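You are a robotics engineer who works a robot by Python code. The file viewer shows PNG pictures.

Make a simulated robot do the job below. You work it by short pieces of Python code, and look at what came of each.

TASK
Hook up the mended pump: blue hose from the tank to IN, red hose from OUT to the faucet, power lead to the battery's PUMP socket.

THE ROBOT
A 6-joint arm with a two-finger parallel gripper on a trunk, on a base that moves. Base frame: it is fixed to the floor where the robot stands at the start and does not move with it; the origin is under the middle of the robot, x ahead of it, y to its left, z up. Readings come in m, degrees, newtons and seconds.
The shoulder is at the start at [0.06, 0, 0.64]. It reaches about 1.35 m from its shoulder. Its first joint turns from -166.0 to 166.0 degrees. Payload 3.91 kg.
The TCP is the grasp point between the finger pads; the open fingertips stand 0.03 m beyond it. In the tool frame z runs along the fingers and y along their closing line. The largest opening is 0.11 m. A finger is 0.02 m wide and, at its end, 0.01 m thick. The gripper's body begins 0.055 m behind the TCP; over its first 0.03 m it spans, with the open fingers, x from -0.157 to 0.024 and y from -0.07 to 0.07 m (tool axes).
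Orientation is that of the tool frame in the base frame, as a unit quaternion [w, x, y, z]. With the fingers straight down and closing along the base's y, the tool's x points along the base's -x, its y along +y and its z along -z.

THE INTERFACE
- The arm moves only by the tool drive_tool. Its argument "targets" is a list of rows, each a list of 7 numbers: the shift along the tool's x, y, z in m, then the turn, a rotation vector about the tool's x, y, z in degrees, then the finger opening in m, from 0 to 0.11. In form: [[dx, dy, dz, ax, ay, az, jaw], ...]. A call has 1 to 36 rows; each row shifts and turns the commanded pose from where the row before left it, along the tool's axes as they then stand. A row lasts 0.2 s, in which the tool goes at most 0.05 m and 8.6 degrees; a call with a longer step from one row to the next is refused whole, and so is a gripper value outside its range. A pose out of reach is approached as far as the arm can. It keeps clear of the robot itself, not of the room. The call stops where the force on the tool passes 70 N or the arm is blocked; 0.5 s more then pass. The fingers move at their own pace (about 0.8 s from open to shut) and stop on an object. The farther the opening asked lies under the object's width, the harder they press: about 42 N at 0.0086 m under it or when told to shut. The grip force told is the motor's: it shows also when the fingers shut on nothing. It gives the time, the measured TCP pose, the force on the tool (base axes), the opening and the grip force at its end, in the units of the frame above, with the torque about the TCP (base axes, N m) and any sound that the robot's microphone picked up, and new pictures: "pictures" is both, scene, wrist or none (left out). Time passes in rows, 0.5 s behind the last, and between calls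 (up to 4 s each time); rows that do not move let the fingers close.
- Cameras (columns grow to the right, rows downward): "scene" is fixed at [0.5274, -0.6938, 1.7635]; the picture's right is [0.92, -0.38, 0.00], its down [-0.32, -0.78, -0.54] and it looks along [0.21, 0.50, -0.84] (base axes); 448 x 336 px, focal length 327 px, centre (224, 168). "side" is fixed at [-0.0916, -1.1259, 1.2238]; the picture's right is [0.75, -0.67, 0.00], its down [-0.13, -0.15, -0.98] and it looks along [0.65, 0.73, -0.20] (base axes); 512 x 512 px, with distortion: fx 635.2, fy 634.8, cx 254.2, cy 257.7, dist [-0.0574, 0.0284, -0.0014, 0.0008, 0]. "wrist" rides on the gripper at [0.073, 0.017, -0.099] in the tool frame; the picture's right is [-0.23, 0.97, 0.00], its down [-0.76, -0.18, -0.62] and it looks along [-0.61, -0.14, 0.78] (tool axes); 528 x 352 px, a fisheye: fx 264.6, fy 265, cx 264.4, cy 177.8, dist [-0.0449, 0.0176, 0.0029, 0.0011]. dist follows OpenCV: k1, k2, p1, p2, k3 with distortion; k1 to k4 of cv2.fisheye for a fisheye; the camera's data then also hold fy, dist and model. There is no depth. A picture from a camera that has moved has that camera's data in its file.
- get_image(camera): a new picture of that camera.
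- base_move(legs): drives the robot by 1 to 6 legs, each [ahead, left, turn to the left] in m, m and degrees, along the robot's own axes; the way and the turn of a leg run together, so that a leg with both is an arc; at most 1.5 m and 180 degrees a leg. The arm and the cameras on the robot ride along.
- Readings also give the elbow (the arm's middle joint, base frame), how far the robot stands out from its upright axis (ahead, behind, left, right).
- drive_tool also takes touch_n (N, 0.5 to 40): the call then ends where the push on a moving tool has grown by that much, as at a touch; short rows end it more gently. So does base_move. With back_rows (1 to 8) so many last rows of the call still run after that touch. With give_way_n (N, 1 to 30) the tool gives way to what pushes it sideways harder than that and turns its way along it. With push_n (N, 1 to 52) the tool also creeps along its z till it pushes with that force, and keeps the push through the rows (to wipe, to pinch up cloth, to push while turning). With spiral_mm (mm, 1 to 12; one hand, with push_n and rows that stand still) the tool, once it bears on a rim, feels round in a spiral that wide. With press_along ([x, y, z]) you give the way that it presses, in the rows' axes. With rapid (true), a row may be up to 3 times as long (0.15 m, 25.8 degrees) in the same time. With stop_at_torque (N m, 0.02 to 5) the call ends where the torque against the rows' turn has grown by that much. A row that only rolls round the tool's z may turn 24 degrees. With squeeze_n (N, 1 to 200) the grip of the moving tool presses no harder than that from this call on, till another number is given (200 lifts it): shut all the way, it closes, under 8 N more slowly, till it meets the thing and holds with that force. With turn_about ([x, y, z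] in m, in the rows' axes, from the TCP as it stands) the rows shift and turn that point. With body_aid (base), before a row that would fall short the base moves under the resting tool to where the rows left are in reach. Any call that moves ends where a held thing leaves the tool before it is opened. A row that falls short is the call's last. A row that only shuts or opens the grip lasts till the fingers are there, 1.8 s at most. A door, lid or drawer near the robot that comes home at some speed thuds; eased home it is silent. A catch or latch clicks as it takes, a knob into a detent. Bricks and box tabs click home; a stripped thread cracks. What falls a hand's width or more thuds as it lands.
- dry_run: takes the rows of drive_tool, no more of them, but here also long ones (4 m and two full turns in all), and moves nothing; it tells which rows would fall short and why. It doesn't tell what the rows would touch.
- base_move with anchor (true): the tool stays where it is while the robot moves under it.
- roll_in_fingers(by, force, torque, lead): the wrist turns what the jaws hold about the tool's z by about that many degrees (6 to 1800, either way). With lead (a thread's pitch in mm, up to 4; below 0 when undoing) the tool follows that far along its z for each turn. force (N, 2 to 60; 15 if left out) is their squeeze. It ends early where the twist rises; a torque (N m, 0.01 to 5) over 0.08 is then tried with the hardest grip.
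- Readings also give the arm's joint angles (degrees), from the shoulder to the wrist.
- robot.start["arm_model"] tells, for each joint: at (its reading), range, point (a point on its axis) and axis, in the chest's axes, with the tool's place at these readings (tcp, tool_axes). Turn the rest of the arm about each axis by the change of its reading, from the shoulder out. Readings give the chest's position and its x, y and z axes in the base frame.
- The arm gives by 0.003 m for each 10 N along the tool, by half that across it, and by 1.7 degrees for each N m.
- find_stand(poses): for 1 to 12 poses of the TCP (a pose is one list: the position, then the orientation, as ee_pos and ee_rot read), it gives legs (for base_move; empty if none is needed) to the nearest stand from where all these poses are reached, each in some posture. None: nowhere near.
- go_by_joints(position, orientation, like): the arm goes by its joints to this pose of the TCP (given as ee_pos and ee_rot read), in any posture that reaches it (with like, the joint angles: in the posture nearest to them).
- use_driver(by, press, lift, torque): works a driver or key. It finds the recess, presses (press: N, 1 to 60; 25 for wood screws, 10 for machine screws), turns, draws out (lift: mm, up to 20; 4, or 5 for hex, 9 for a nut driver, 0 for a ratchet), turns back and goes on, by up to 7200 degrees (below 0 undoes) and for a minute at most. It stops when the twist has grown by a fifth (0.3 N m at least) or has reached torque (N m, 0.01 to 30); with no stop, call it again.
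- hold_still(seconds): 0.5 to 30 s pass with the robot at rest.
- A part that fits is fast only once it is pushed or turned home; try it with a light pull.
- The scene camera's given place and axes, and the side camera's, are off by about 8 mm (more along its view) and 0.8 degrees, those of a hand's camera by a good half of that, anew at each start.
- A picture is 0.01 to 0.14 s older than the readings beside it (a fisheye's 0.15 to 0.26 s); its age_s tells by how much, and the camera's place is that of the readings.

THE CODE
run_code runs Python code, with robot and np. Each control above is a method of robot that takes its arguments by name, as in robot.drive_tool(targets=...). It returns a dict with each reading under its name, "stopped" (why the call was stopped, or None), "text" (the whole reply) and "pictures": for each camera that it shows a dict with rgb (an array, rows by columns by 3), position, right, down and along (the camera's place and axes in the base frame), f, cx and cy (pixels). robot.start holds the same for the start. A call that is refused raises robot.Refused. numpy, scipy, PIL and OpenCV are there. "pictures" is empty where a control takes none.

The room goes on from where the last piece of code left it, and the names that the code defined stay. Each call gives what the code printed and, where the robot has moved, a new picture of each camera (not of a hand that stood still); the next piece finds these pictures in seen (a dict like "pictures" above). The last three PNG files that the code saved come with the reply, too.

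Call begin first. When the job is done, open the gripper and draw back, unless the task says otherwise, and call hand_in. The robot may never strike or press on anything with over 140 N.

Request:
begin()

```text
The code runs in /workdir/runs/start0.
t: 0.0
ee_pos: [0.5161, -0.3517, 1.1288]
ee_rot: [-0.002, 0.0, 1.0, 0.001]
ft_force: [-0.2, 1.1, -0.1]
wrist_torque: [0.0, 0.01, -0.02]
width: 0.1099
gripper_force: 0.1
joint angles: [37.6, -1.2, 0.0, 85.3, 0.0, 95.9, -37.6]
elbow: [0.0852, -0.0215, 1.2342]
robot x, y, heading: [-0.0005, 0.0008, -0.1]
stands out: [0.676, 0.305, 0.305, 0.421]
chest position: [0.0608, -0.0004, 0.6393]
chest axes: [[1.0, 0.0, -0.0025], [0.0, 1.0, 0.0012], [0.0025, -0.0012, 1.0]]
at 0 s; pictures: scene, wrist, side
```

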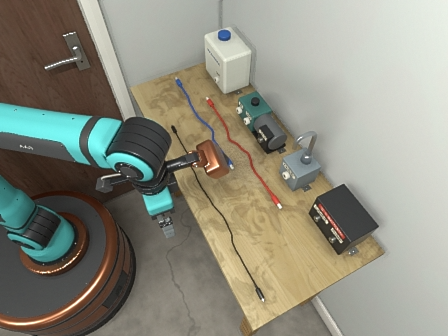

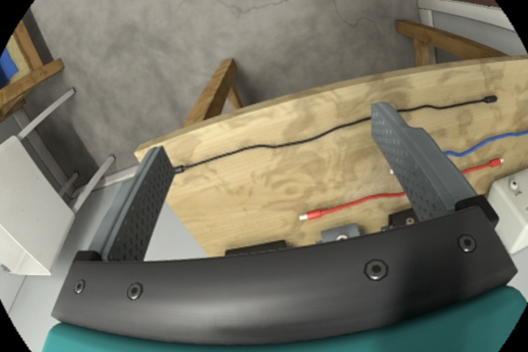

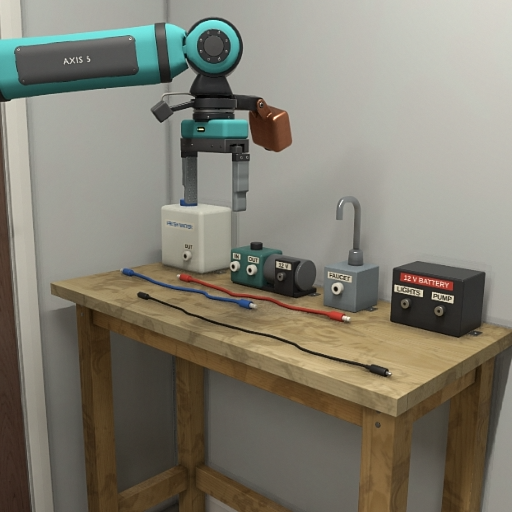

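```python
import numpy as np, cv2, json
from PIL import Image
s=robot.start
for k,v in s.items():
    if k!='pictures': print(k, v)
for c,p in s['pictures'].items():
    print(c,{k:(v if k!='rgb' else v.shape) for k,v in p.items()})
def up(img,box,f,name):
    x0,y0,x1,y1=box
    im=Image.fromarray(img[y0:y1,x0:x1]).resize(((x1-x0)*f,(y1-y0)*f),Image.BICUBIC)
    im.save(name)
up(s['pictures']['side']['rgb'],(100,180,512,400),3,'a.png')
up(s['pictures']['scene']['rgb'],(120,10,400,336),3,'b.png')
```

```text
stopped None
text t: 0.0
ee_pos: [0.5161, -0.3517, 1.1288]
ee_rot: [-0.002, 0.0, 1.0, 0.001]
ft_force: [-0.2, 1.1, -0.1]
wrist_torque: [0.0, 0.01, -0.02]
width: 0.1099
gripper_force: 0.1
joint angles: [37.6, -1.2, 0.0, 85.3, 0.0, 95.9, -37.6]
elbow: [0.0852, -0.0215, 1.2342]
robot x, y, heading: [-0.0005, 0.0008, -0.1]
stands out: [0.676, 0.305, 0.305, 0.421]
chest position: [0.0608, -0.0004, 0.6393]
chest axes: [[1.0, 0.0, -0.0025], [0.0, 1.0, 0.0012], [0.0025, -0.0012, 1.0]]
t 0.0
ee_pos [0.5161, -0.3517, 1.1288]
ee_rot [-0.002, 0.0, 1.0, 0.001]
ft_force [-0.2, 1.1, -0.1]
wrist_torque [0.0, 0.01, -0.02]
width 0.1099
gripper_force 0.1
joint angles [37.6, -1.2, 0.0, 85.3, 0.0, 95.9, -37.6]
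elbow [0.0852, -0.0215, 1.2342]
robot x, y, heading [-0.0005, 0.0008, -0.1]
stands out [0.676, 0.305, 0.305, 0.421]
chest position [0.0608, -0.0004, 0.6393]
chest axes [[1.0, 0.0, -0.0025], [0.0, 1.0, 0.0012], [0.0025, -0.0012, 1.0]]
arm_model {'at': [37.61, -1.23, 0.0, 85.27, 0.03, 95.88, -37.59], 'range': [[-164.0, 164.0], [-84.0, 118.0], [0.0, 0.0], [2.0, 147.0], [-164.0, 164.0], [-115.0, 115.0], [-172.0, 172.0]], 'point': [[-0.0012, 0.0006, -0.1493], [-0.0016, 0.0008, 0.0007], [-0.0051, 0.0033, 0.1785], [0.0235, -0.019, 0.5944], [0.1575, -0.1223, 0.659], [0.4506, -0.348, 0.6987], [0.4508, -0.3482, 0.6287]], 'axis': [[0.0025, -0.0012, -1.0], [0.6102, 0.7922, 0.0006], [0.0, 0.0, 0.0], [0.6102, 0.7922, 0.0006], [0.7877, -0.6068, 0.1065], [0.6102, 0.7923, 0.0011], [0.0039, -0.0016, -1.0]], 'slides': [False, False, False, False, False, False, False], 'tcp': [0.4514, -0.3484, 0.4937], 'tool_axes': [[-1.0, 0.0002, -0.0039], [0.0002, 1.0, -0.0016], [0.0039, -0.0016, -1.0]]}
scene {'position': array([ 0.5274, -0.6938,  1.7635]), 'right': array([ 0.9238, -0.383 ,  0.    ]), 'down': array([-0.3226, -0.7782, -0.5389]), 'along': array([ 0.2064,  0.4978, -0.8424]), 'f': 326.6, 'cx': 224.0, 'cy': 168.0, 'age_s': 0.047, 'rgb': (336, 448, 3)}
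wrist {'position': array([ 0.4432, -0.3344,  1.2288]), 'right': array([2.266e-01, 9.740e-01, 2.000e-04]), 'down': array([ 0.7624, -0.1775,  0.6222]), 'along': array([ 0.606 , -0.1409, -0.7828]), 'f': 264.6, 'cx': 264.4, 'cy': 177.8, 'fy': 265.0, 'dist': array([-0.0449,  0.0176,  0.0029,  0.0011]), 'model': 'fisheye', 'age_s': 0.162, 'rgb': (352, 528, 3)}
side {'position': array([-0.0916, -1.1259,  1.2238]), 'right': array([ 0.7459, -0.6661,  0.    ]), 'down': array([-0.1347, -0.1508, -0.9793]), 'along': array([ 0.6523,  0.7305, -0.2022]), 'f': 635.2, 'cx': 254.2, 'cy': 257.7, 'fy': 634.8, 'dist': array([-0.0574,  0.0284, -0.0014,  0.0008,  0.    ]), 'model': 'radial', 'age_s': 0.031, 'rgb': (512, 512, 3)}
at 0 s; pictures: a.png, b.png
```

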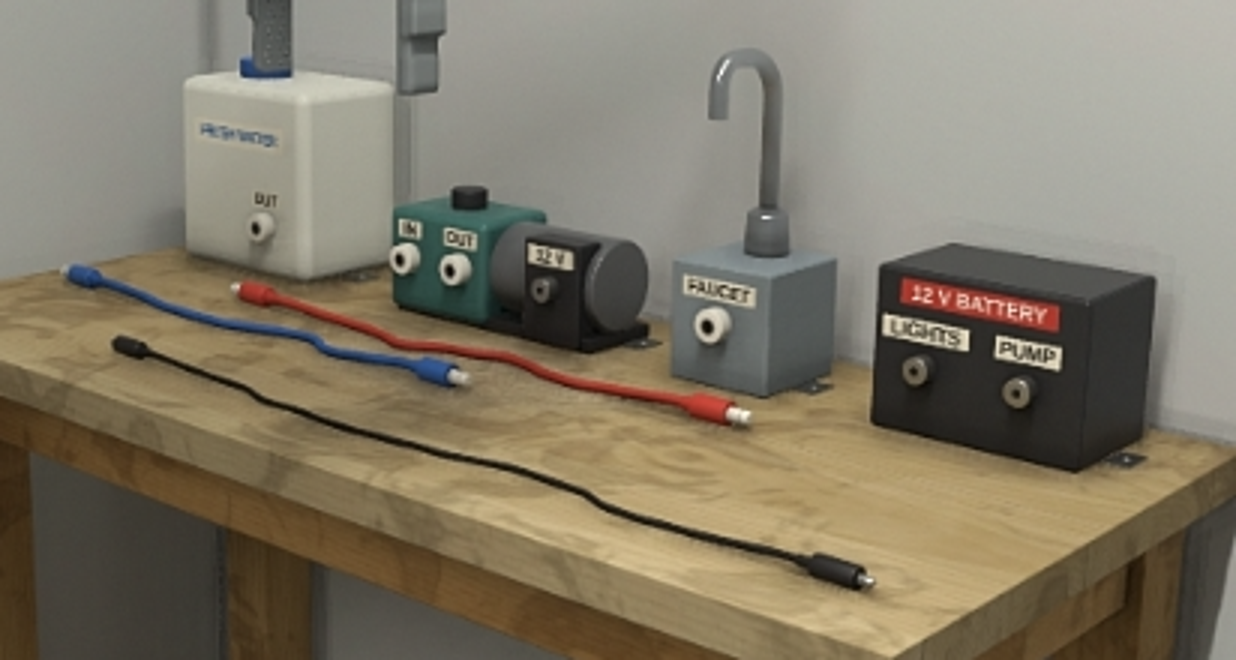

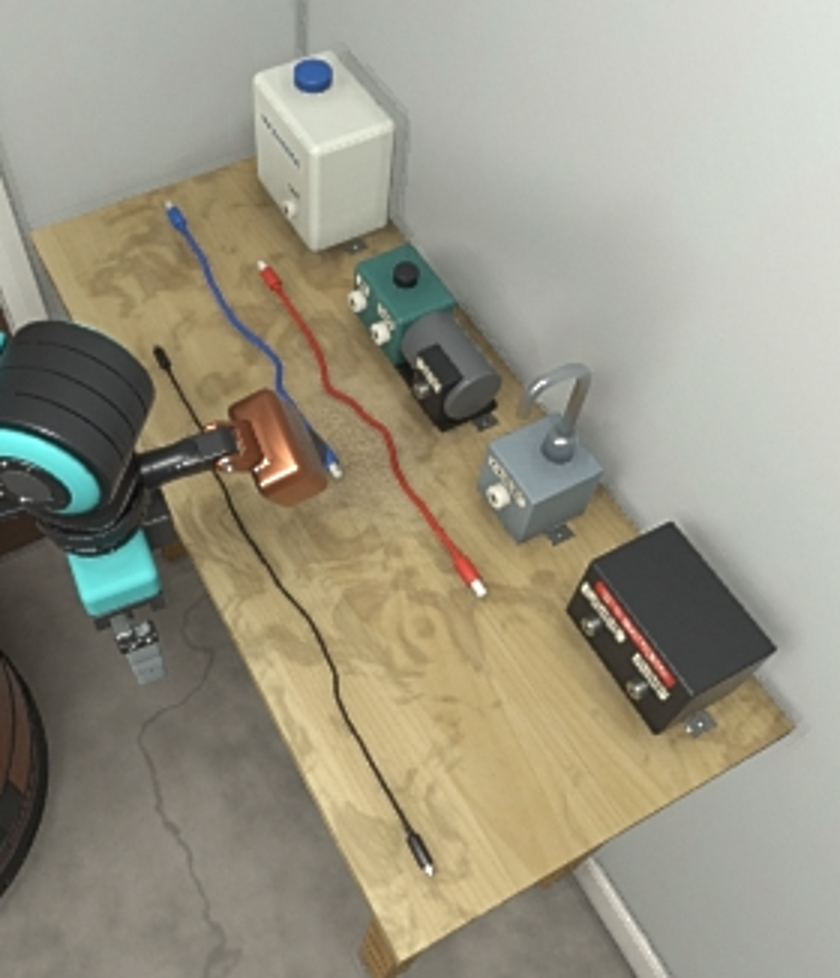

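```python
from scipy.spatial.transform import Rotation as Rot
np.set_printoptions(precision=4,suppress=True)
def camR(c): return np.stack([c['right'],c['down'],c['along']],1)
def Kof(c): return np.array([[c['f'],0,c['cx']],[0,c.get('fy',c['f']),c['cy']],[0,0,1.]])
def ray(c,uv):
    uv=np.array(uv,float).reshape(1,1,2)
    m=c.get('model')
    if m=='fisheye': n=cv2.fisheye.undistortPoints(uv,Kof(c),np.array(c['dist'],float))[0,0]
    elif m=='radial': n=cv2.undistortPoints(uv,Kof(c),np.array(c['dist'],float))[0,0]
    else: n=np.array([(uv[0,0,0]-c['cx'])/c['f'],(uv[0,0,1]-c['cy'])/c['f']])
    d=camR(c)@np.array([n[0],n[1],1.]); return np.array(c['position']),d/np.linalg.norm(d)
def proj(c,P):
    P=np.atleast_2d(np.array(P,float)); q=(P-c['position'])@camR(c)
    m=c.get('model')
    if m=='fisheye':
        r=np.hypot(q[:,0],q[:,1]); th=np.arctan2(r,q[:,2]); k=c['dist']
        td=th*(1+k[0]*th**2+k[1]*th**4+k[2]*th**6+k[3]*th**8)
        return np.stack([c['f']*td*q[:,0]/np.maximum(r,1e-12)+c['cx'],c['fy']*td*q[:,1]/np.maximum(r,1e-12)+c['cy']],1)
    if m=='radial':
        return cv2.projectPoints(q,np.zeros(3),np.zeros(3),Kof(c),np.array(c['dist'],float))[0][:,0]
    return np.stack([c['f']*q[:,0]/q[:,2]+c['cx'],c['f']*q[:,1]/q[:,2]+c['cy']],1)
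def tri(obs):
    A=np.zeros((3,3));b=np.zeros(3);rs=[ray(c,uv) for c,uv in obs]
    for o,d in rs:
        M=np.eye(3)-np.outer(d,d);A+=M;b+=M@o
    P=np.linalg.solve(A,b)
    return P,[round(float(np.linalg.norm(np.cross(P-o,d))),4) for o,d in rs]
def onz(c,uv,z):
    o,d=ray(c,uv); return o+d*(z-o[2])/d[2]
S0=s['pictures']
def sd(x,y): return (100+(x+.5)/3-.5,180+(y+.5)/3-.5)
def sc(x,y): return (120+(x+.5)/3-.5,10+(y+.5)/3-.5)
pts={'tank':((257,229),(288,208)),'in':((399,260),(355,301)),'out':((450,271),(378,334)),'12v':((540,291),(420,390)),'fauc':((708,327),(495,496)),
'lights':((913,371),(588,626)),'pump':((1015,393),(634,690)),'blueL':((82,276),(176,217)),'blueRtip':((468,379),(337,475)),'redL':((256,294),(271,279)),'redR':((708,408),(467,572)),
'blackL':((130,347),(162,357)),'blackR':((836,571),(421,853)),'corner':((892,655),(398,963)),'battopFR':((1086,301),(681,697))}
for k,(a,b) in pts.items():
    print(k,*tri([(S0['side'],sd(*a)),(S0['scene'],sc(*b))]))
```

```text
tank [0.8657 0.2138 0.8893] [0.0033, 0.0033]
in [0.8803 0.0356 0.8887] [0.004, 0.004]
out [ 0.8844 -0.0222  0.8888] [0.0038, 0.0038]
12v [ 0.8944 -0.1144  0.8874] [0.0036, 0.0036]
fauc [ 0.9065 -0.2711  0.8875] [0.0027, 0.0027]
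lights [ 0.9195 -0.4355  0.8875] [0.0029, 0.0029]
pump [ 0.9256 -0.5076  0.8872] [0.0028, 0.0028]
blueL [0.7358 0.2932 0.8527] [0.0038, 0.0038]
blueRtip [ 0.7741 -0.1637  0.8517] [0.0018, 0.0018]
redL [0.812  0.1408 0.8521] [0.0039, 0.0039]
redR [ 0.8506 -0.3231  0.8508] [0.0041, 0.0041]
blackL [0.6462 0.0737 0.8495] [0.0031, 0.0031]
blackR [ 0.6856 -0.5554  0.8473] [0.0036, 0.0036]
corner [ 0.6311 -0.6285  0.8405] [0.0016, 0.0016]
battopFR [ 0.9317 -0.5447  0.952 ] [0.0004, 0.0004]
at 0 s; pictures: none, as the robot has not moved
```

```python
def Rq(q): return Rot.from_quat([q[1],q[2],q[3],q[0]]).as_matrix()
def qR(R):
    q=Rot.from_matrix(R).as_quat(); return [q[3],q[0],q[1],q[2]]
up(S0['side']['rgb'],(130,60,310,220),6,'a.png')
up(S0['scene']['rgb'],(120,120,250,250),7,'b.png')
pts={'tankTopFR':((308,92),(314,151)),'tankTopFL':((188,79),(256,76)),'tankcap':((266,62),(313,73)),'spoutTip':((718,118),(524,416)),'spoutTop':((745,50),(573,369)),
'faucTopFR':((770,274),(527,508)),'faucBotFR':((767,398),(520,543)),'knob':((470,190),(405,272)),'batTopFL':((880,265),(590,563)),'batTopBR':((1155,276),(775,649)),'batBotFR':((1078,470),(658,731)),'tankBotFR':((308,279),(315,251))}
for k,(a,b) in pts.items():
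    print(k,*tri([(S0['side'],sd(*a)),(S0['scene'],sc(*b))]))
```

```text
tankTopFR [0.8805 0.1585 1.0148] [0.0016, 0.0016]
tankTopFL [0.8685 0.3201 1.0115] [0.0032, 0.0032]
tankcap [0.9277 0.2804 1.0257] [0.0037, 0.0037]
spoutTip [ 0.9065 -0.2762  1.0368] [0.0035, 0.0035]
spoutTop [ 0.9473 -0.2691  1.0799] [0.0072, 0.0072]
faucTopFR [ 0.9101 -0.3194  0.9339] [0.0005, 0.0005]
faucBotFR [ 0.9238 -0.3116  0.841 ] [0.0021, 0.0021]
knob [0.9292 0.006  0.9451] [0.0023, 0.0023]
batTopFL [ 0.926  -0.4005  0.9512] [0.0023, 0.0023]
batTopBR [ 1.033  -0.5373  0.9508] [0.0017, 0.0017]
batBotFR [ 0.9461 -0.5422  0.8407] [0.0021, 0.0021]
tankBotFR [0.884 0.166 0.85 ] [0.0027, 0.0027]
at 0 s; pictures: a.png, b.png
```

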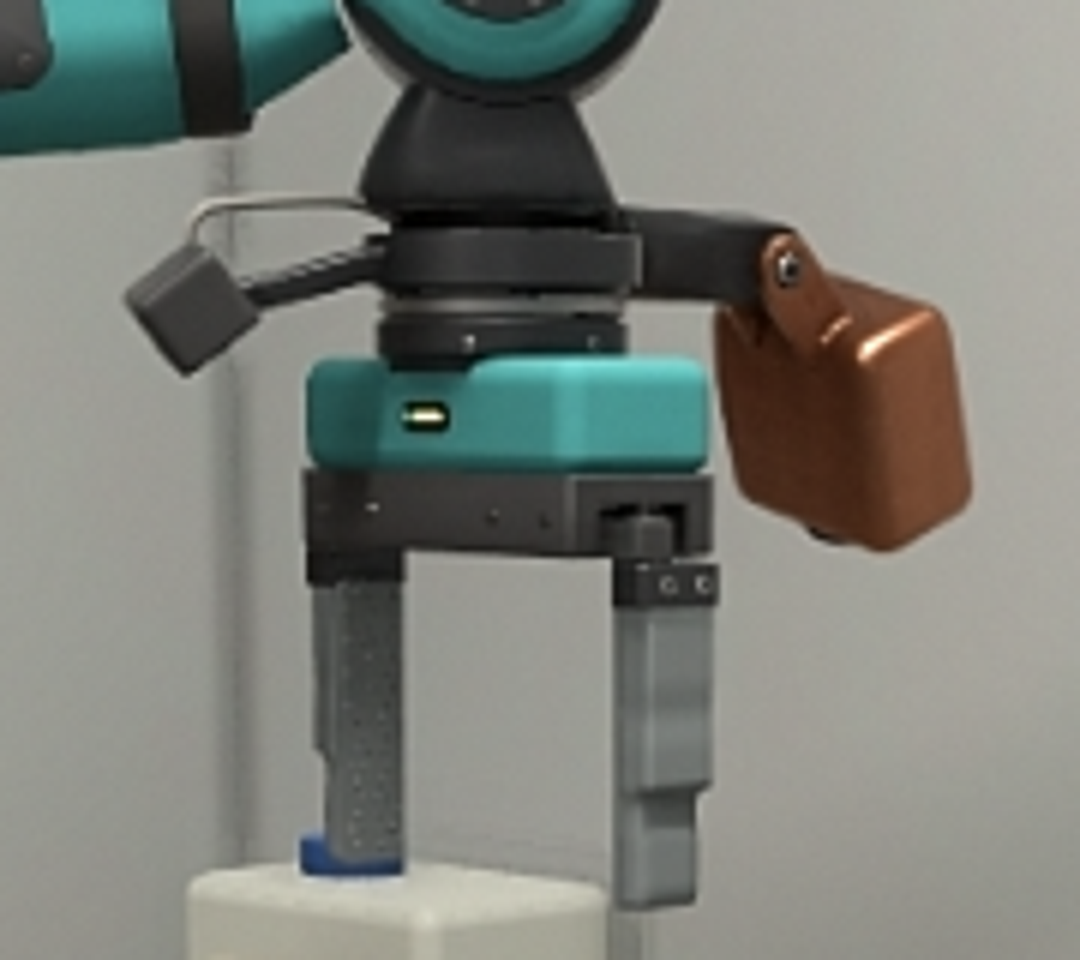

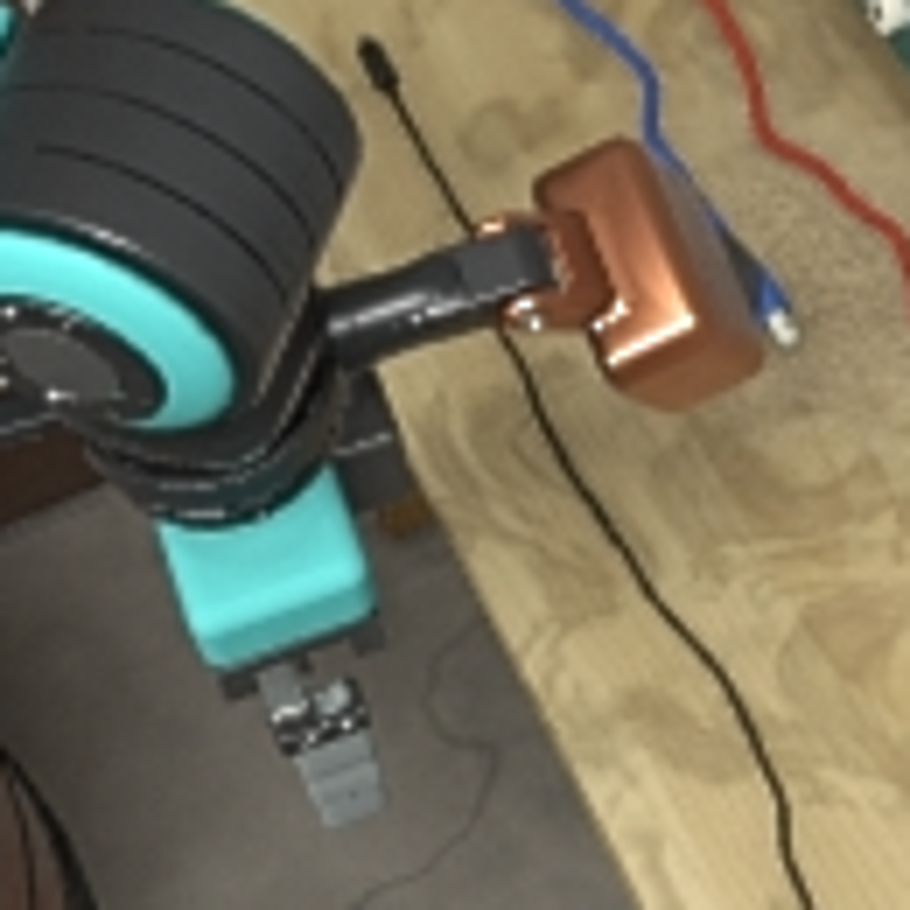

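```python
UP=np.array([0,0,1.])
def ori(psi,th,phi=0):
    p,t=np.radians([psi,th]); d=np.array([np.cos(p),np.sin(p),0])
    z=d*np.sin(t)-UP*np.cos(t); x=-d*np.cos(t)-UP*np.sin(t)
    R=np.stack([x,np.cross(z,x),z],1)
    return Rot.from_rotvec(d*np.radians(phi)).as_matrix()@R
last=dict(s); JAW=[0.11]
def pose(): return np.array(last['ee_pos']),Rq(last['ee_rot'])
def rows_to(p0,R0,way,jaw,step=0.03,astep=6.):
    rows=[]
    for p1,R1 in way:
        p1=np.array(p1,float); rv=Rot.from_matrix(R0.T@R1).as_rotvec()
        n=max(1,int(np.ceil(max(np.linalg.norm(p1-p0)/step,np.degrees(np.linalg.norm(rv))/astep))))
        R=R0
        for i in range(n):
            rows.append(list(map(float,R.T@(p1-p0)/n))+list(map(float,np.degrees(rv)/n))+[float(jaw)])
            R=R@Rot.from_rotvec(rv/n).as_matrix()
        p0,R0=p1,R1
    return rows
def brief(r):
    print('t',r['t'],'p',r['ee_pos'],'F',r['ft_force'],'T',r['wrist_torque'],'w',r['width'],'g',r['gripper_force'],'stop',r['stopped'])
    std=('t:','ee_pos','ee_rot','ft_force','wrist_torque','width','gripper_force','joint angles','elbow','robot x','stands out','chest')
    for l in r['text'].split('\n'):
        if not l.startswith(std): print('   >>',l)
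def drive(rows,quiet=False,**kw):
    global last
    for i in range(0,len(rows),36):
        r=robot.drive_tool(targets=rows[i:i+36],**kw); last=r
        if r['stopped']: break
    if not quiet or r['stopped']: brief(r)
    return r
def go(way,jaw=None,step=0.03,astep=6.,quiet=False,**kw):
    if jaw is not None: JAW[0]=jaw
    p,R=pose()
    return drive(rows_to(p,R,way,JAW[0],step,astep),quiet=quiet,**kw)
def dry(way):
    p,R=pose(); r=robot.dry_run(targets=rows_to(p,R,way,JAW[0],1.,90.)); print(r['text'])
views=[]
def snap(cam='wrist',wait=0.5):
    global last
    if wait: last=robot.hold_still(seconds=wait)
    r=robot.get_image(camera=cam); c=dict(r['pictures'][cam]); c['p'],c['R']=pose(); c['w']=last['width']
    if cam=='wrist': views.append(c)
    return c
PSI=4.8
dry([((0.76,0.0,0.99),ori(PSI,35))])
go([((0.62,-0.2,1.1),ori(PSI,20)),((0.76,0.0,0.99),ori(PSI,35))])
c=snap(); print(last['joint angles'], last['ee_rot'], qR(ori(PSI,35)))
up(c['rgb'],(0,0,528,352),2,'a.png')
```

```text
every row is in reach
t 4.4 p [0.7596, 0.0017, 0.9919] F [0.4, 0.1, -0.6] T [-0.01, 0.0, 0.0] w 0.1099 g 0.1 stop None
   >> joints allow a turn about the tool's z of: [180.0, -160.0]
[0.7, -1.0, 0.0, 103.4, 4.4, 42.8, -7.6] [0.299, -0.038, 0.953, 0.011] [np.float64(0.30044202942784926), np.float64(-0.03993752078520088), np.float64(0.9528803789448219), np.float64(0.012592251934403071)]
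at 5 s; pictures: scene, wrist, side, a.png
```

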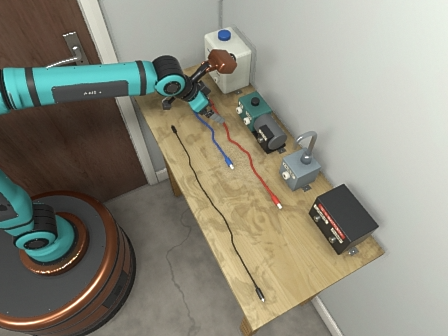

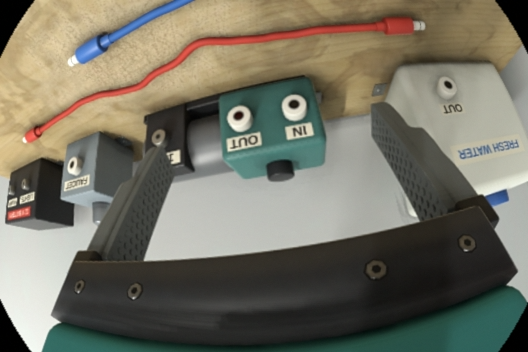

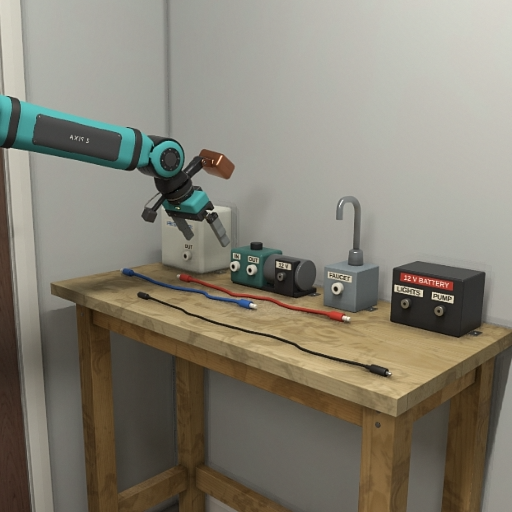

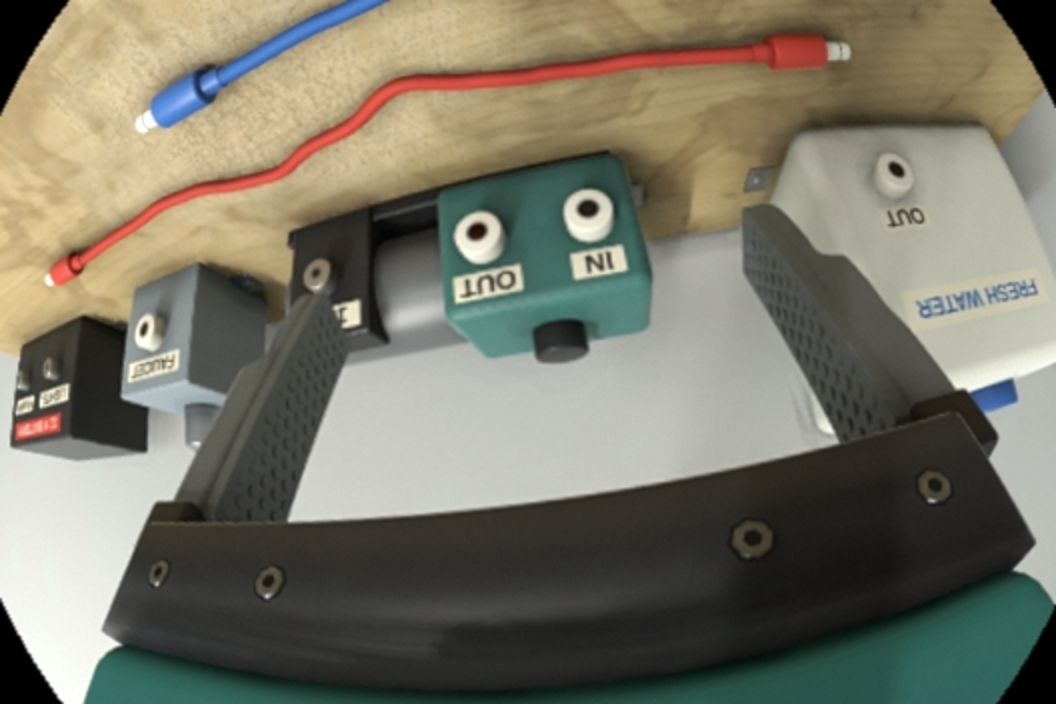

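```python
P0={'tank':[0.8657,0.2138,0.8893],'in':[0.8803,0.0356,0.8887],'out':[0.8844,-0.0222,0.8888],'12v':[0.8944,-0.1144,0.8874],'fauc':[0.9065,-0.2711,0.8875],'lights':[0.9195,-0.4355,0.8875],'pump':[0.9256,-0.5076,0.8872]}
P0={k:np.array(v) for k,v in P0.items()}
plan=[((0.76,0.13,0.95),ori(30,40)),((0.78,0.21,0.93),ori(PSI,42)),((0.75,0.24,0.95),ori(-20,35)),((0.77,0.11,0.95),ori(-20,30,15)),((0.80,0.02,0.925),ori(PSI,40)),((0.78,-0.06,0.95),ori(30,30,-15)),
((0.81,-0.11,0.925),ori(PSI,35)),((0.78,-0.19,0.95),ori(-20,45,10)),((0.80,-0.27,0.925),ori(PSI,45)),((0.78,-0.35,0.95),ori(30,42,-10)),((0.80,-0.42,0.95),ori(-20,30,10)),((0.84,-0.5,0.925),ori(PSI,35)),((0.81,-0.55,0.96),ori(30,25,-10))]
dry(plan)
for w in plan:
    r=go([w],quiet=True)
    if r['stopped']: break
    c=snap(); print(np.array(w[0])-c['p'], np.degrees(Rot.from_matrix(c['R'].T@w[1]).as_rotvec()), c['R'].T@(c['position']-c['p']))
def sheet(ims,n,name):
    h,w=ims[0].shape[:2]; m=(len(ims)+n-1)//n; S=np.zeros((m*h,n*w,3),np.uint8)
    for i,a in enumerate(ims): S[i//n*h:(i//n+1)*h,i%n*w:(i%n+1)*w]=a
    Image.fromarray(S).save(name)
sheet([v['rgb'] for v in views[1:]],3,'a.png')
```

```text
every row is in reach
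[-0.0019  0.0004  0.0003] [-0.2409  0.3427  0.469 ] [ 0.0751  0.0173 -0.0989]
[ 0.0002  0.0005 -0.0009] [-0.0386 -0.2684 -0.1257] [ 0.0733  0.018  -0.0986]
[ 0.0007 -0.0002  0.    ] [0.3801 0.2894 0.1843] [ 0.0745  0.0174 -0.0979]
[ 0.0008 -0.0005  0.0011] [ 0.0174 -0.0617 -0.0702] [ 0.0726  0.0174 -0.0984]
[-0.0013 -0.0003 -0.0005] [-0.2269 -0.1924 -0.2046] [ 0.075   0.0173 -0.0997]
[0.0013 0.0005 0.0006] [ 0.1826  0.2405 -0.1282] [ 0.0713  0.0168 -0.0979]
[0.0009 0.0003 0.0004] [-0.1965 -0.311  -0.0562] [ 0.0735  0.0168 -0.0984]
[-0.0016  0.     -0.0008] [0.2032 0.1672 0.1211] [ 0.0743  0.016  -0.0996]
[ 0.0012  0.0013 -0.0007] [0.052  0.0695 0.1413] [ 0.0737  0.0184 -0.0984]
[-0.0002 -0.0011  0.0014] [-0.1528  0.0994 -0.0462] [ 0.0718  0.0169 -0.0992]
[0.     0.0003 0.0013] [-0.0455 -0.29   -0.3226] [ 0.0722  0.016  -0.101 ]
[ 0.0002  0.0007 -0.0012] [ 0.306  -0.1521  0.0305] [ 0.0727  0.0173 -0.0989]
[ 0.0004 -0.0001 -0.0004] [-0.2304  0.2579  0.1648] [ 0.0728  0.0175 -0.0992]
at 33 s; pictures: scene, wrist, side, a.png
```

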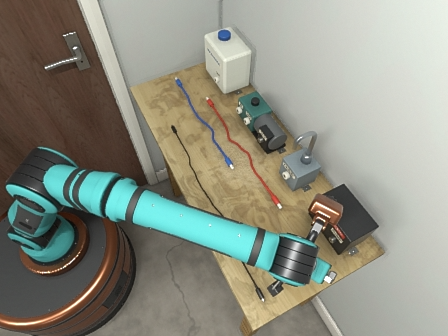

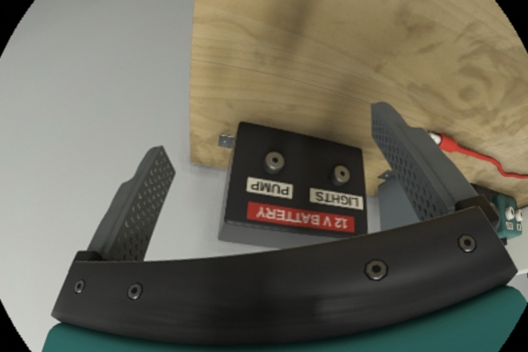

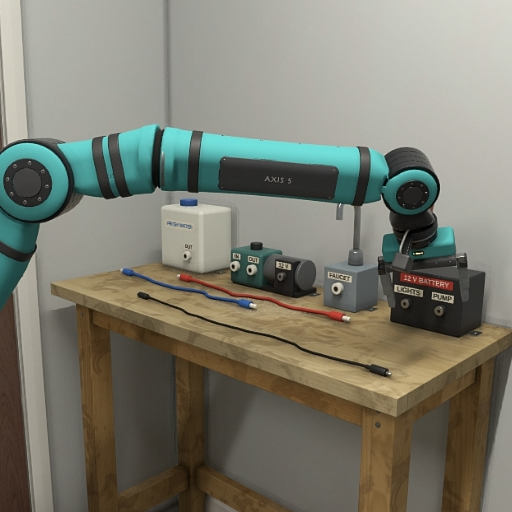

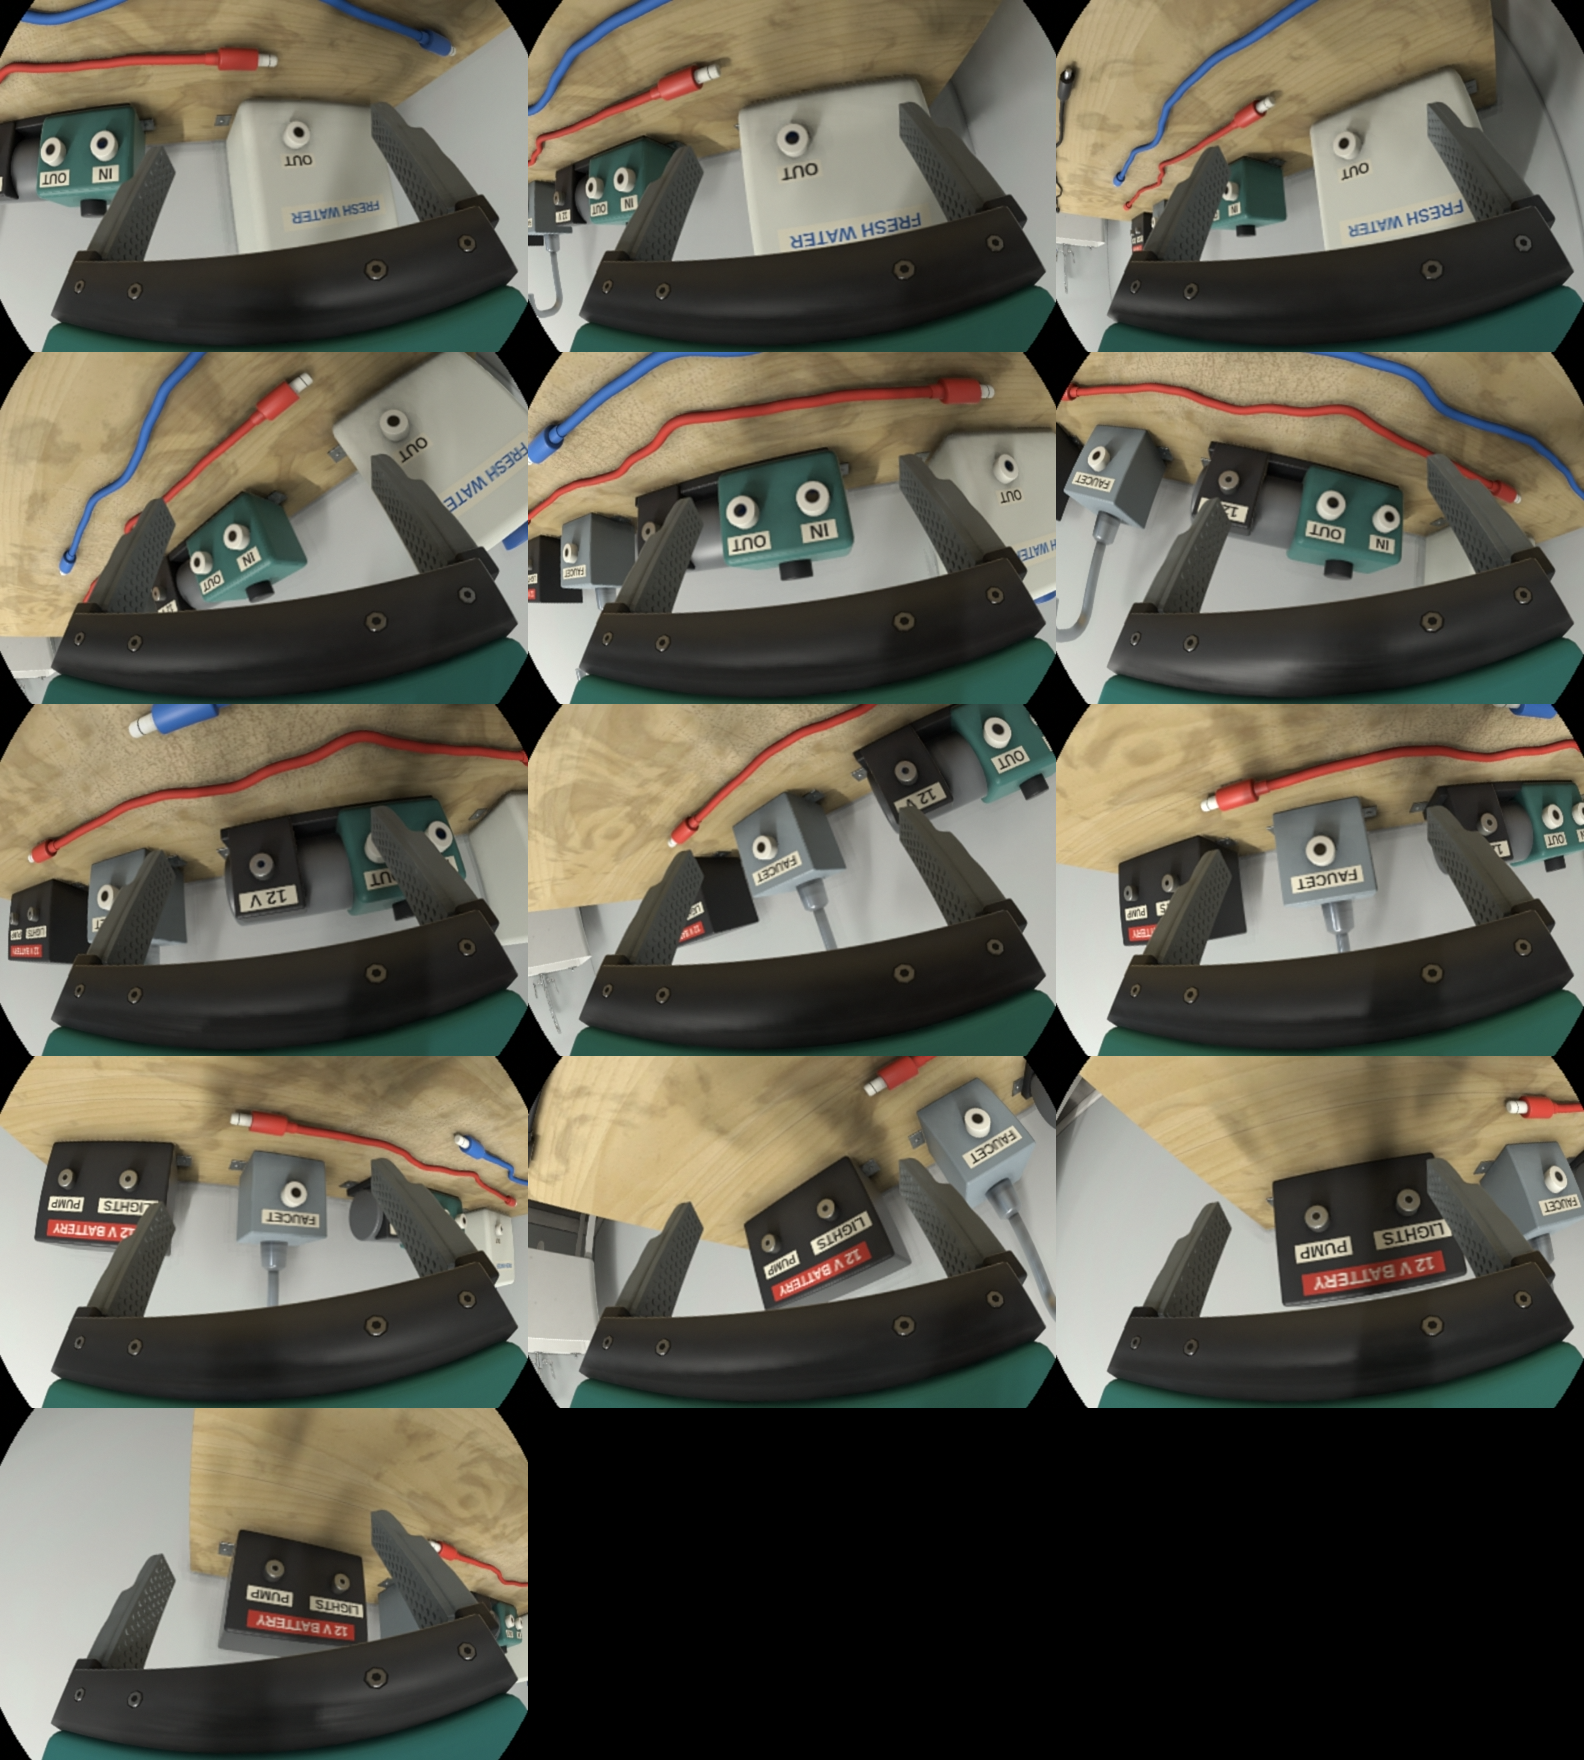

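```python
from scipy import ndimage as ndi
from scipy.optimize import least_squares
man={0:{'in':(294,104),'out':(239,115),'tank':(448,85),'12v':(158,136),'fauc':(72,164)},
1:{'tank':(298,132),'in':(103,143),'out':(51,150)},
2:{'tank':(792-528,138),'in':(623-528,179),'out':(591-528,187)},
3:{'tank':(1344-1056,143),'in':(1229-1056,190)},
4:{'tank':(393,421-352),'in':(233,536-352),'out':(198,562-352)},
5:{'tank':(1009-528,466-352),'in':(812-528,496-352),'out':(740-528,510-352),'fauc':(567-528,551-352)},
6:{'in':(1388-1056,516-352),'out':(1331-1056,502-352),'12v':(1229-1056,479-352),'fauc':(1096-1056,458-352)},
7:{'12v':(260,864-704),'in':(440,833-704),'fauc':(104,896-704)},
8:{'12v':(904-528,770-704),'out':(996-528,729-704),'fauc':(761-528,847-704)},
9:{'fauc':(1320-1056,849-704),'12v':(1489-1056,823-704),'out':(1555-1056,815-704),'lights':(1167-1056,883-704),'pump':(1128-1056,892-704)},
10:{'fauc':(296,1193-1056),'lights':(129,1179-1056),'pump':(65,1178-1056)},
11:{'fauc':(978-528,1119-1056),'lights':(825-528,1209-1056),'pump':(768-528,1243-1056)},
12:{'fauc':(1558-1056,1177-1056),'lights':(1408-1056,1199-1056),'pump':(1316-1056,1217-1056)},
13:{'lights':(342,1582-1408),'pump':(274,1568-1408)}}
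def hole(img,uv,rad=7):
    g=img.astype(np.float32).mean(2); x,y=int(round(uv[0])),int(round(uv[1])); F=8
    c=cv2.resize(g[y-12:y+13,x-12:x+13],None,fx=F,fy=F,interpolation=cv2.INTER_CUBIC)
    yy,xx=np.mgrid[:c.shape[0],:c.shape[1]]; m=c.shape[0]/2-.5; rr=np.hypot(xx-m,yy-m)/F
    cc=np.where(rr<3,c,999); iy,ix=np.unravel_index(cc.argmin(),c.shape); lo=c[iy,ix]
    hi=np.percentile(c[(rr<rad)],75); th=(lo+hi)/2
    L,n=ndi.label(c<th); M=L==L[iy,ix]
    cy,cx=ndi.center_of_mass(M)
    return np.array([x-12+(cx+.5)/F-.5,y-12+(cy+.5)/F-.5]),M.sum()/F/F,c,M
obs=[];tiles=[]
for i,d in man.items():
    for k,uv in d.items():
        q,a,c,M=hole(views[i]['rgb'],uv,7 if k in('tank','in','out','fauc') else 5)
        t=np.repeat(np.clip(c,0,255).astype(np.uint8)[...,None],3,2); t[M^ndi.binary_erosion(M)]=(255,0,0)
        cv2.putText(t,f'{i}{k}',(3,20),0,.7,(0,255,0),2); tiles.append(t)
        if a<130 and np.linalg.norm(q-uv)<2.5: obs.append((i,k,q))
        else: print('rej',i,k,a)
sheet(tiles,8,'a.png')
keys=list(P0)
def corr(c,x):
    c=dict(c); R=camR(c); c['position']=c['position']+R@x[:3]; R=R@Rot.from_rotvec(x[3:6]).as_matrix()
    c['right'],c['down'],c['along']=R.T; return c
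def res(x):
    out=[]
    for i,k,q in obs:
        j=keys.index(k); out+=list(proj(corr(views[i],x),x[6+3*j:9+3*j])[0]-q)
    return np.r_[np.array(out)/0.5,x[:3]/0.005,x[3:6]/0.008]
sol=least_squares(res,np.r_[np.zeros(6),np.concatenate([P0[k] for k in keys])],x_scale=1e-3,loss='soft_l1')
X=sol.x; sig=np.sqrt(np.diag(np.linalg.inv(sol.jac.T@sol.jac)))
print(X[:3],np.degrees(X[3:6]),sig[:6])
for j,k in enumerate(keys): print(k,X[6+3*j:9+3*j],sig[6+3*j:9+3*j])
rr=res(X)[:-6].reshape(-1,2)*.5
for o,e in zip(obs,rr): print(o[0],o[1],e.round(2),end=' | ')
```

```text
rej 2 in 47.578125
rej 3 in 459.59375
rej 6 fauc 46.203125
[-0.0012 -0.0039  0.0147] [-0.3871  0.279  -0.3252] [0.0007 0.0016 0.0009 0.0039 0.0018 0.0012]
tank [0.8595 0.2091 0.8857] [0.0007 0.0006 0.0014]
in [0.8755 0.0319 0.8856] [0.0009 0.0006 0.0015]
out [ 0.8807 -0.0241  0.8856] [0.0009 0.0006 0.0015]
12v [ 0.8882 -0.1175  0.8856] [0.001  0.0006 0.0014]
fauc [ 0.9023 -0.2729  0.8862] [0.0007 0.0007 0.0014]
lights [ 0.9173 -0.4362  0.8863] [0.0009 0.0006 0.0016]
pump [ 0.9238 -0.5081  0.8861] [0.001  0.0006 0.0016]
0 in [-0.02  0.73] | 0 out [0.27 0.87] | 0 tank [-0.71  0.55] | 0 12v [0.69 0.36] | 0 fauc [0.83 0.7 ] | 1 tank [1.15 0.57] | 1 in [0.57 1.31] | 1 out [0.33 1.67] | 2 tank [-0.34 -1.17] | 2 out [-0.72 -0.47] | 3 tank [0.12 0.11] | 4 tank [-0.17 -0.22] | 4 in [-0.43 -0.31] | 4 out [-0.17 -0.33] | 5 tank [0.08 0.17] | 5 in [-0.26 -0.3 ] | 5 out [-0.29 -0.29] | 5 fauc [ 0.13 -0.3 ] | 6 in [ 0.76 -2.18] | 6 out [ 0.15 -2.35] | 6 12v [-0.16 -2.77] | 7 12v [-0.43  0.27] | 7 in [-0.11  0.63] | 7 fauc [-0.38  0.76] | 8 12v [ 0.57 -0.3 ] | 8 out [0.46 0.29] | 8 fauc [0.53 0.08] | 9 fauc [-0.29  1.06] | 9 12v [0.   0.03] | 9 out [-0.42  0.23] | 9 lights [-0.06  1.08] | 9 pump [-0.01  1.  ] | 10 fauc [ 0.52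 -1.22] | 10 lights [-0.21 -0.95] | 10 pump [-0.38 -0.87] | 11 fauc [-0.22 -1.03] | 11 lights [ 0.32 -1.18] | 11 pump [ 0.32 -1.24] | 12 fauc [-0.14 -0.13] | 12 lights [-0.17  0.06] | 12 pump [-0.12 -0.03] | 13 lights [-0.02  0.45] | 13 pump [-0.02  0.68] |
at 33 s; pictures: a.png
```

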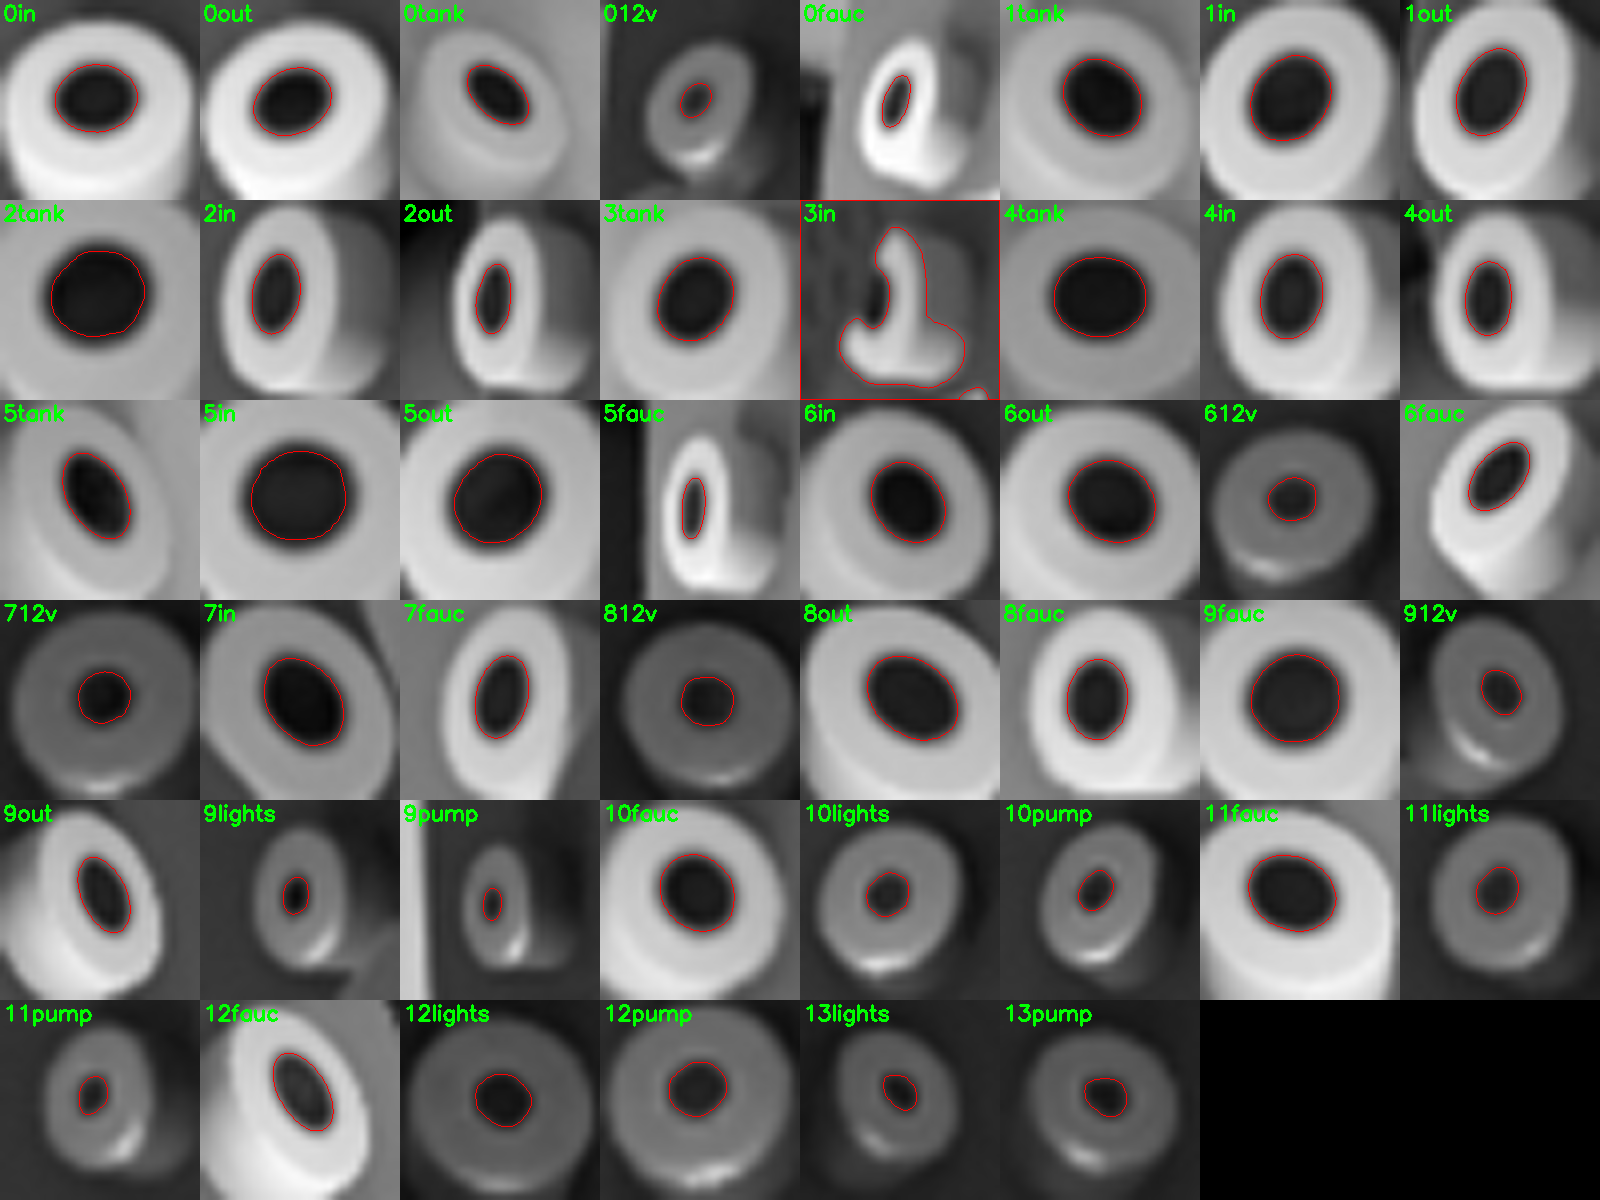

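```python
Rs=Rot.from_matrix([v['R'].T@camR(v) for v in views]); Rc0=Rs.mean().as_matrix(); tc0=np.mean([v['R'].T@(v['position']-v['p']) for v in views],0)
print(tc0,Rc0.T, np.degrees((Rs*Rs.mean().inv()).as_rotvec()).std(0))
def toolcam(x):
    c=dict(views[0]); c['position']=tc0; c['right'],c['down'],c['along']=Rc0.T; return corr(c,x)
FP=np.array([[.01,-.055,.03],[-.01,-.055,.03],[.01,-.065,.03],[.01,.055,.03],[-.01,.055,.03],[.01,.065,.03]])
print(proj(toolcam(np.zeros(6)),FP)); print(proj(toolcam(X),FP))
def crop(img,box,f,marks=(),col=(255,0,255)):
    x0,y0,x1,y1=box
    a=cv2.resize(np.ascontiguousarray(img[y0:y1,x0:x1]),None,fx=f,fy=f,interpolation=cv2.INTER_CUBIC)
    for m in marks:
        cv2.drawMarker(a,(int(round((m[0]-x0+.5)*f-.5)),int(round((m[1]-y0+.5)*f-.5))),col,cv2.MARKER_CROSS,9,1)
    return a
mk=proj(toolcam(X),FP)
sheet([crop(views[13]['rgb'],(130,130,190,190),10,mk),crop(views[13]['rgb'],(350,90,410,150),10,mk),crop(views[12]['rgb'],(130,130,190,190),10,mk),crop(views[2]['rgb'],(350,90,410,150),10,mk)],2,'a.png')
```

```text
[ 0.0734  0.0172 -0.099 ] [[-0.2276  0.9738  0.0006]
 [-0.7614 -0.1775 -0.6235]
 [-0.607  -0.1424  0.7818]] [0.1027 0.0868 0.0745]
[[170.9229 145.4114]
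 [183.5186 171.3487]
 [157.2437 149.0927]
 [358.0948 106.7492]
 [359.6656 137.4625]
 [374.5798 104.3694]]
[[162.6195 147.131 ]
 [176.7627 175.344 ]
 [147.9185 151.0511]
 [369.8282 106.1207]
 [370.3247 139.8483]
 [387.6194 103.8149]]
at 33 s; pictures: a.png
```

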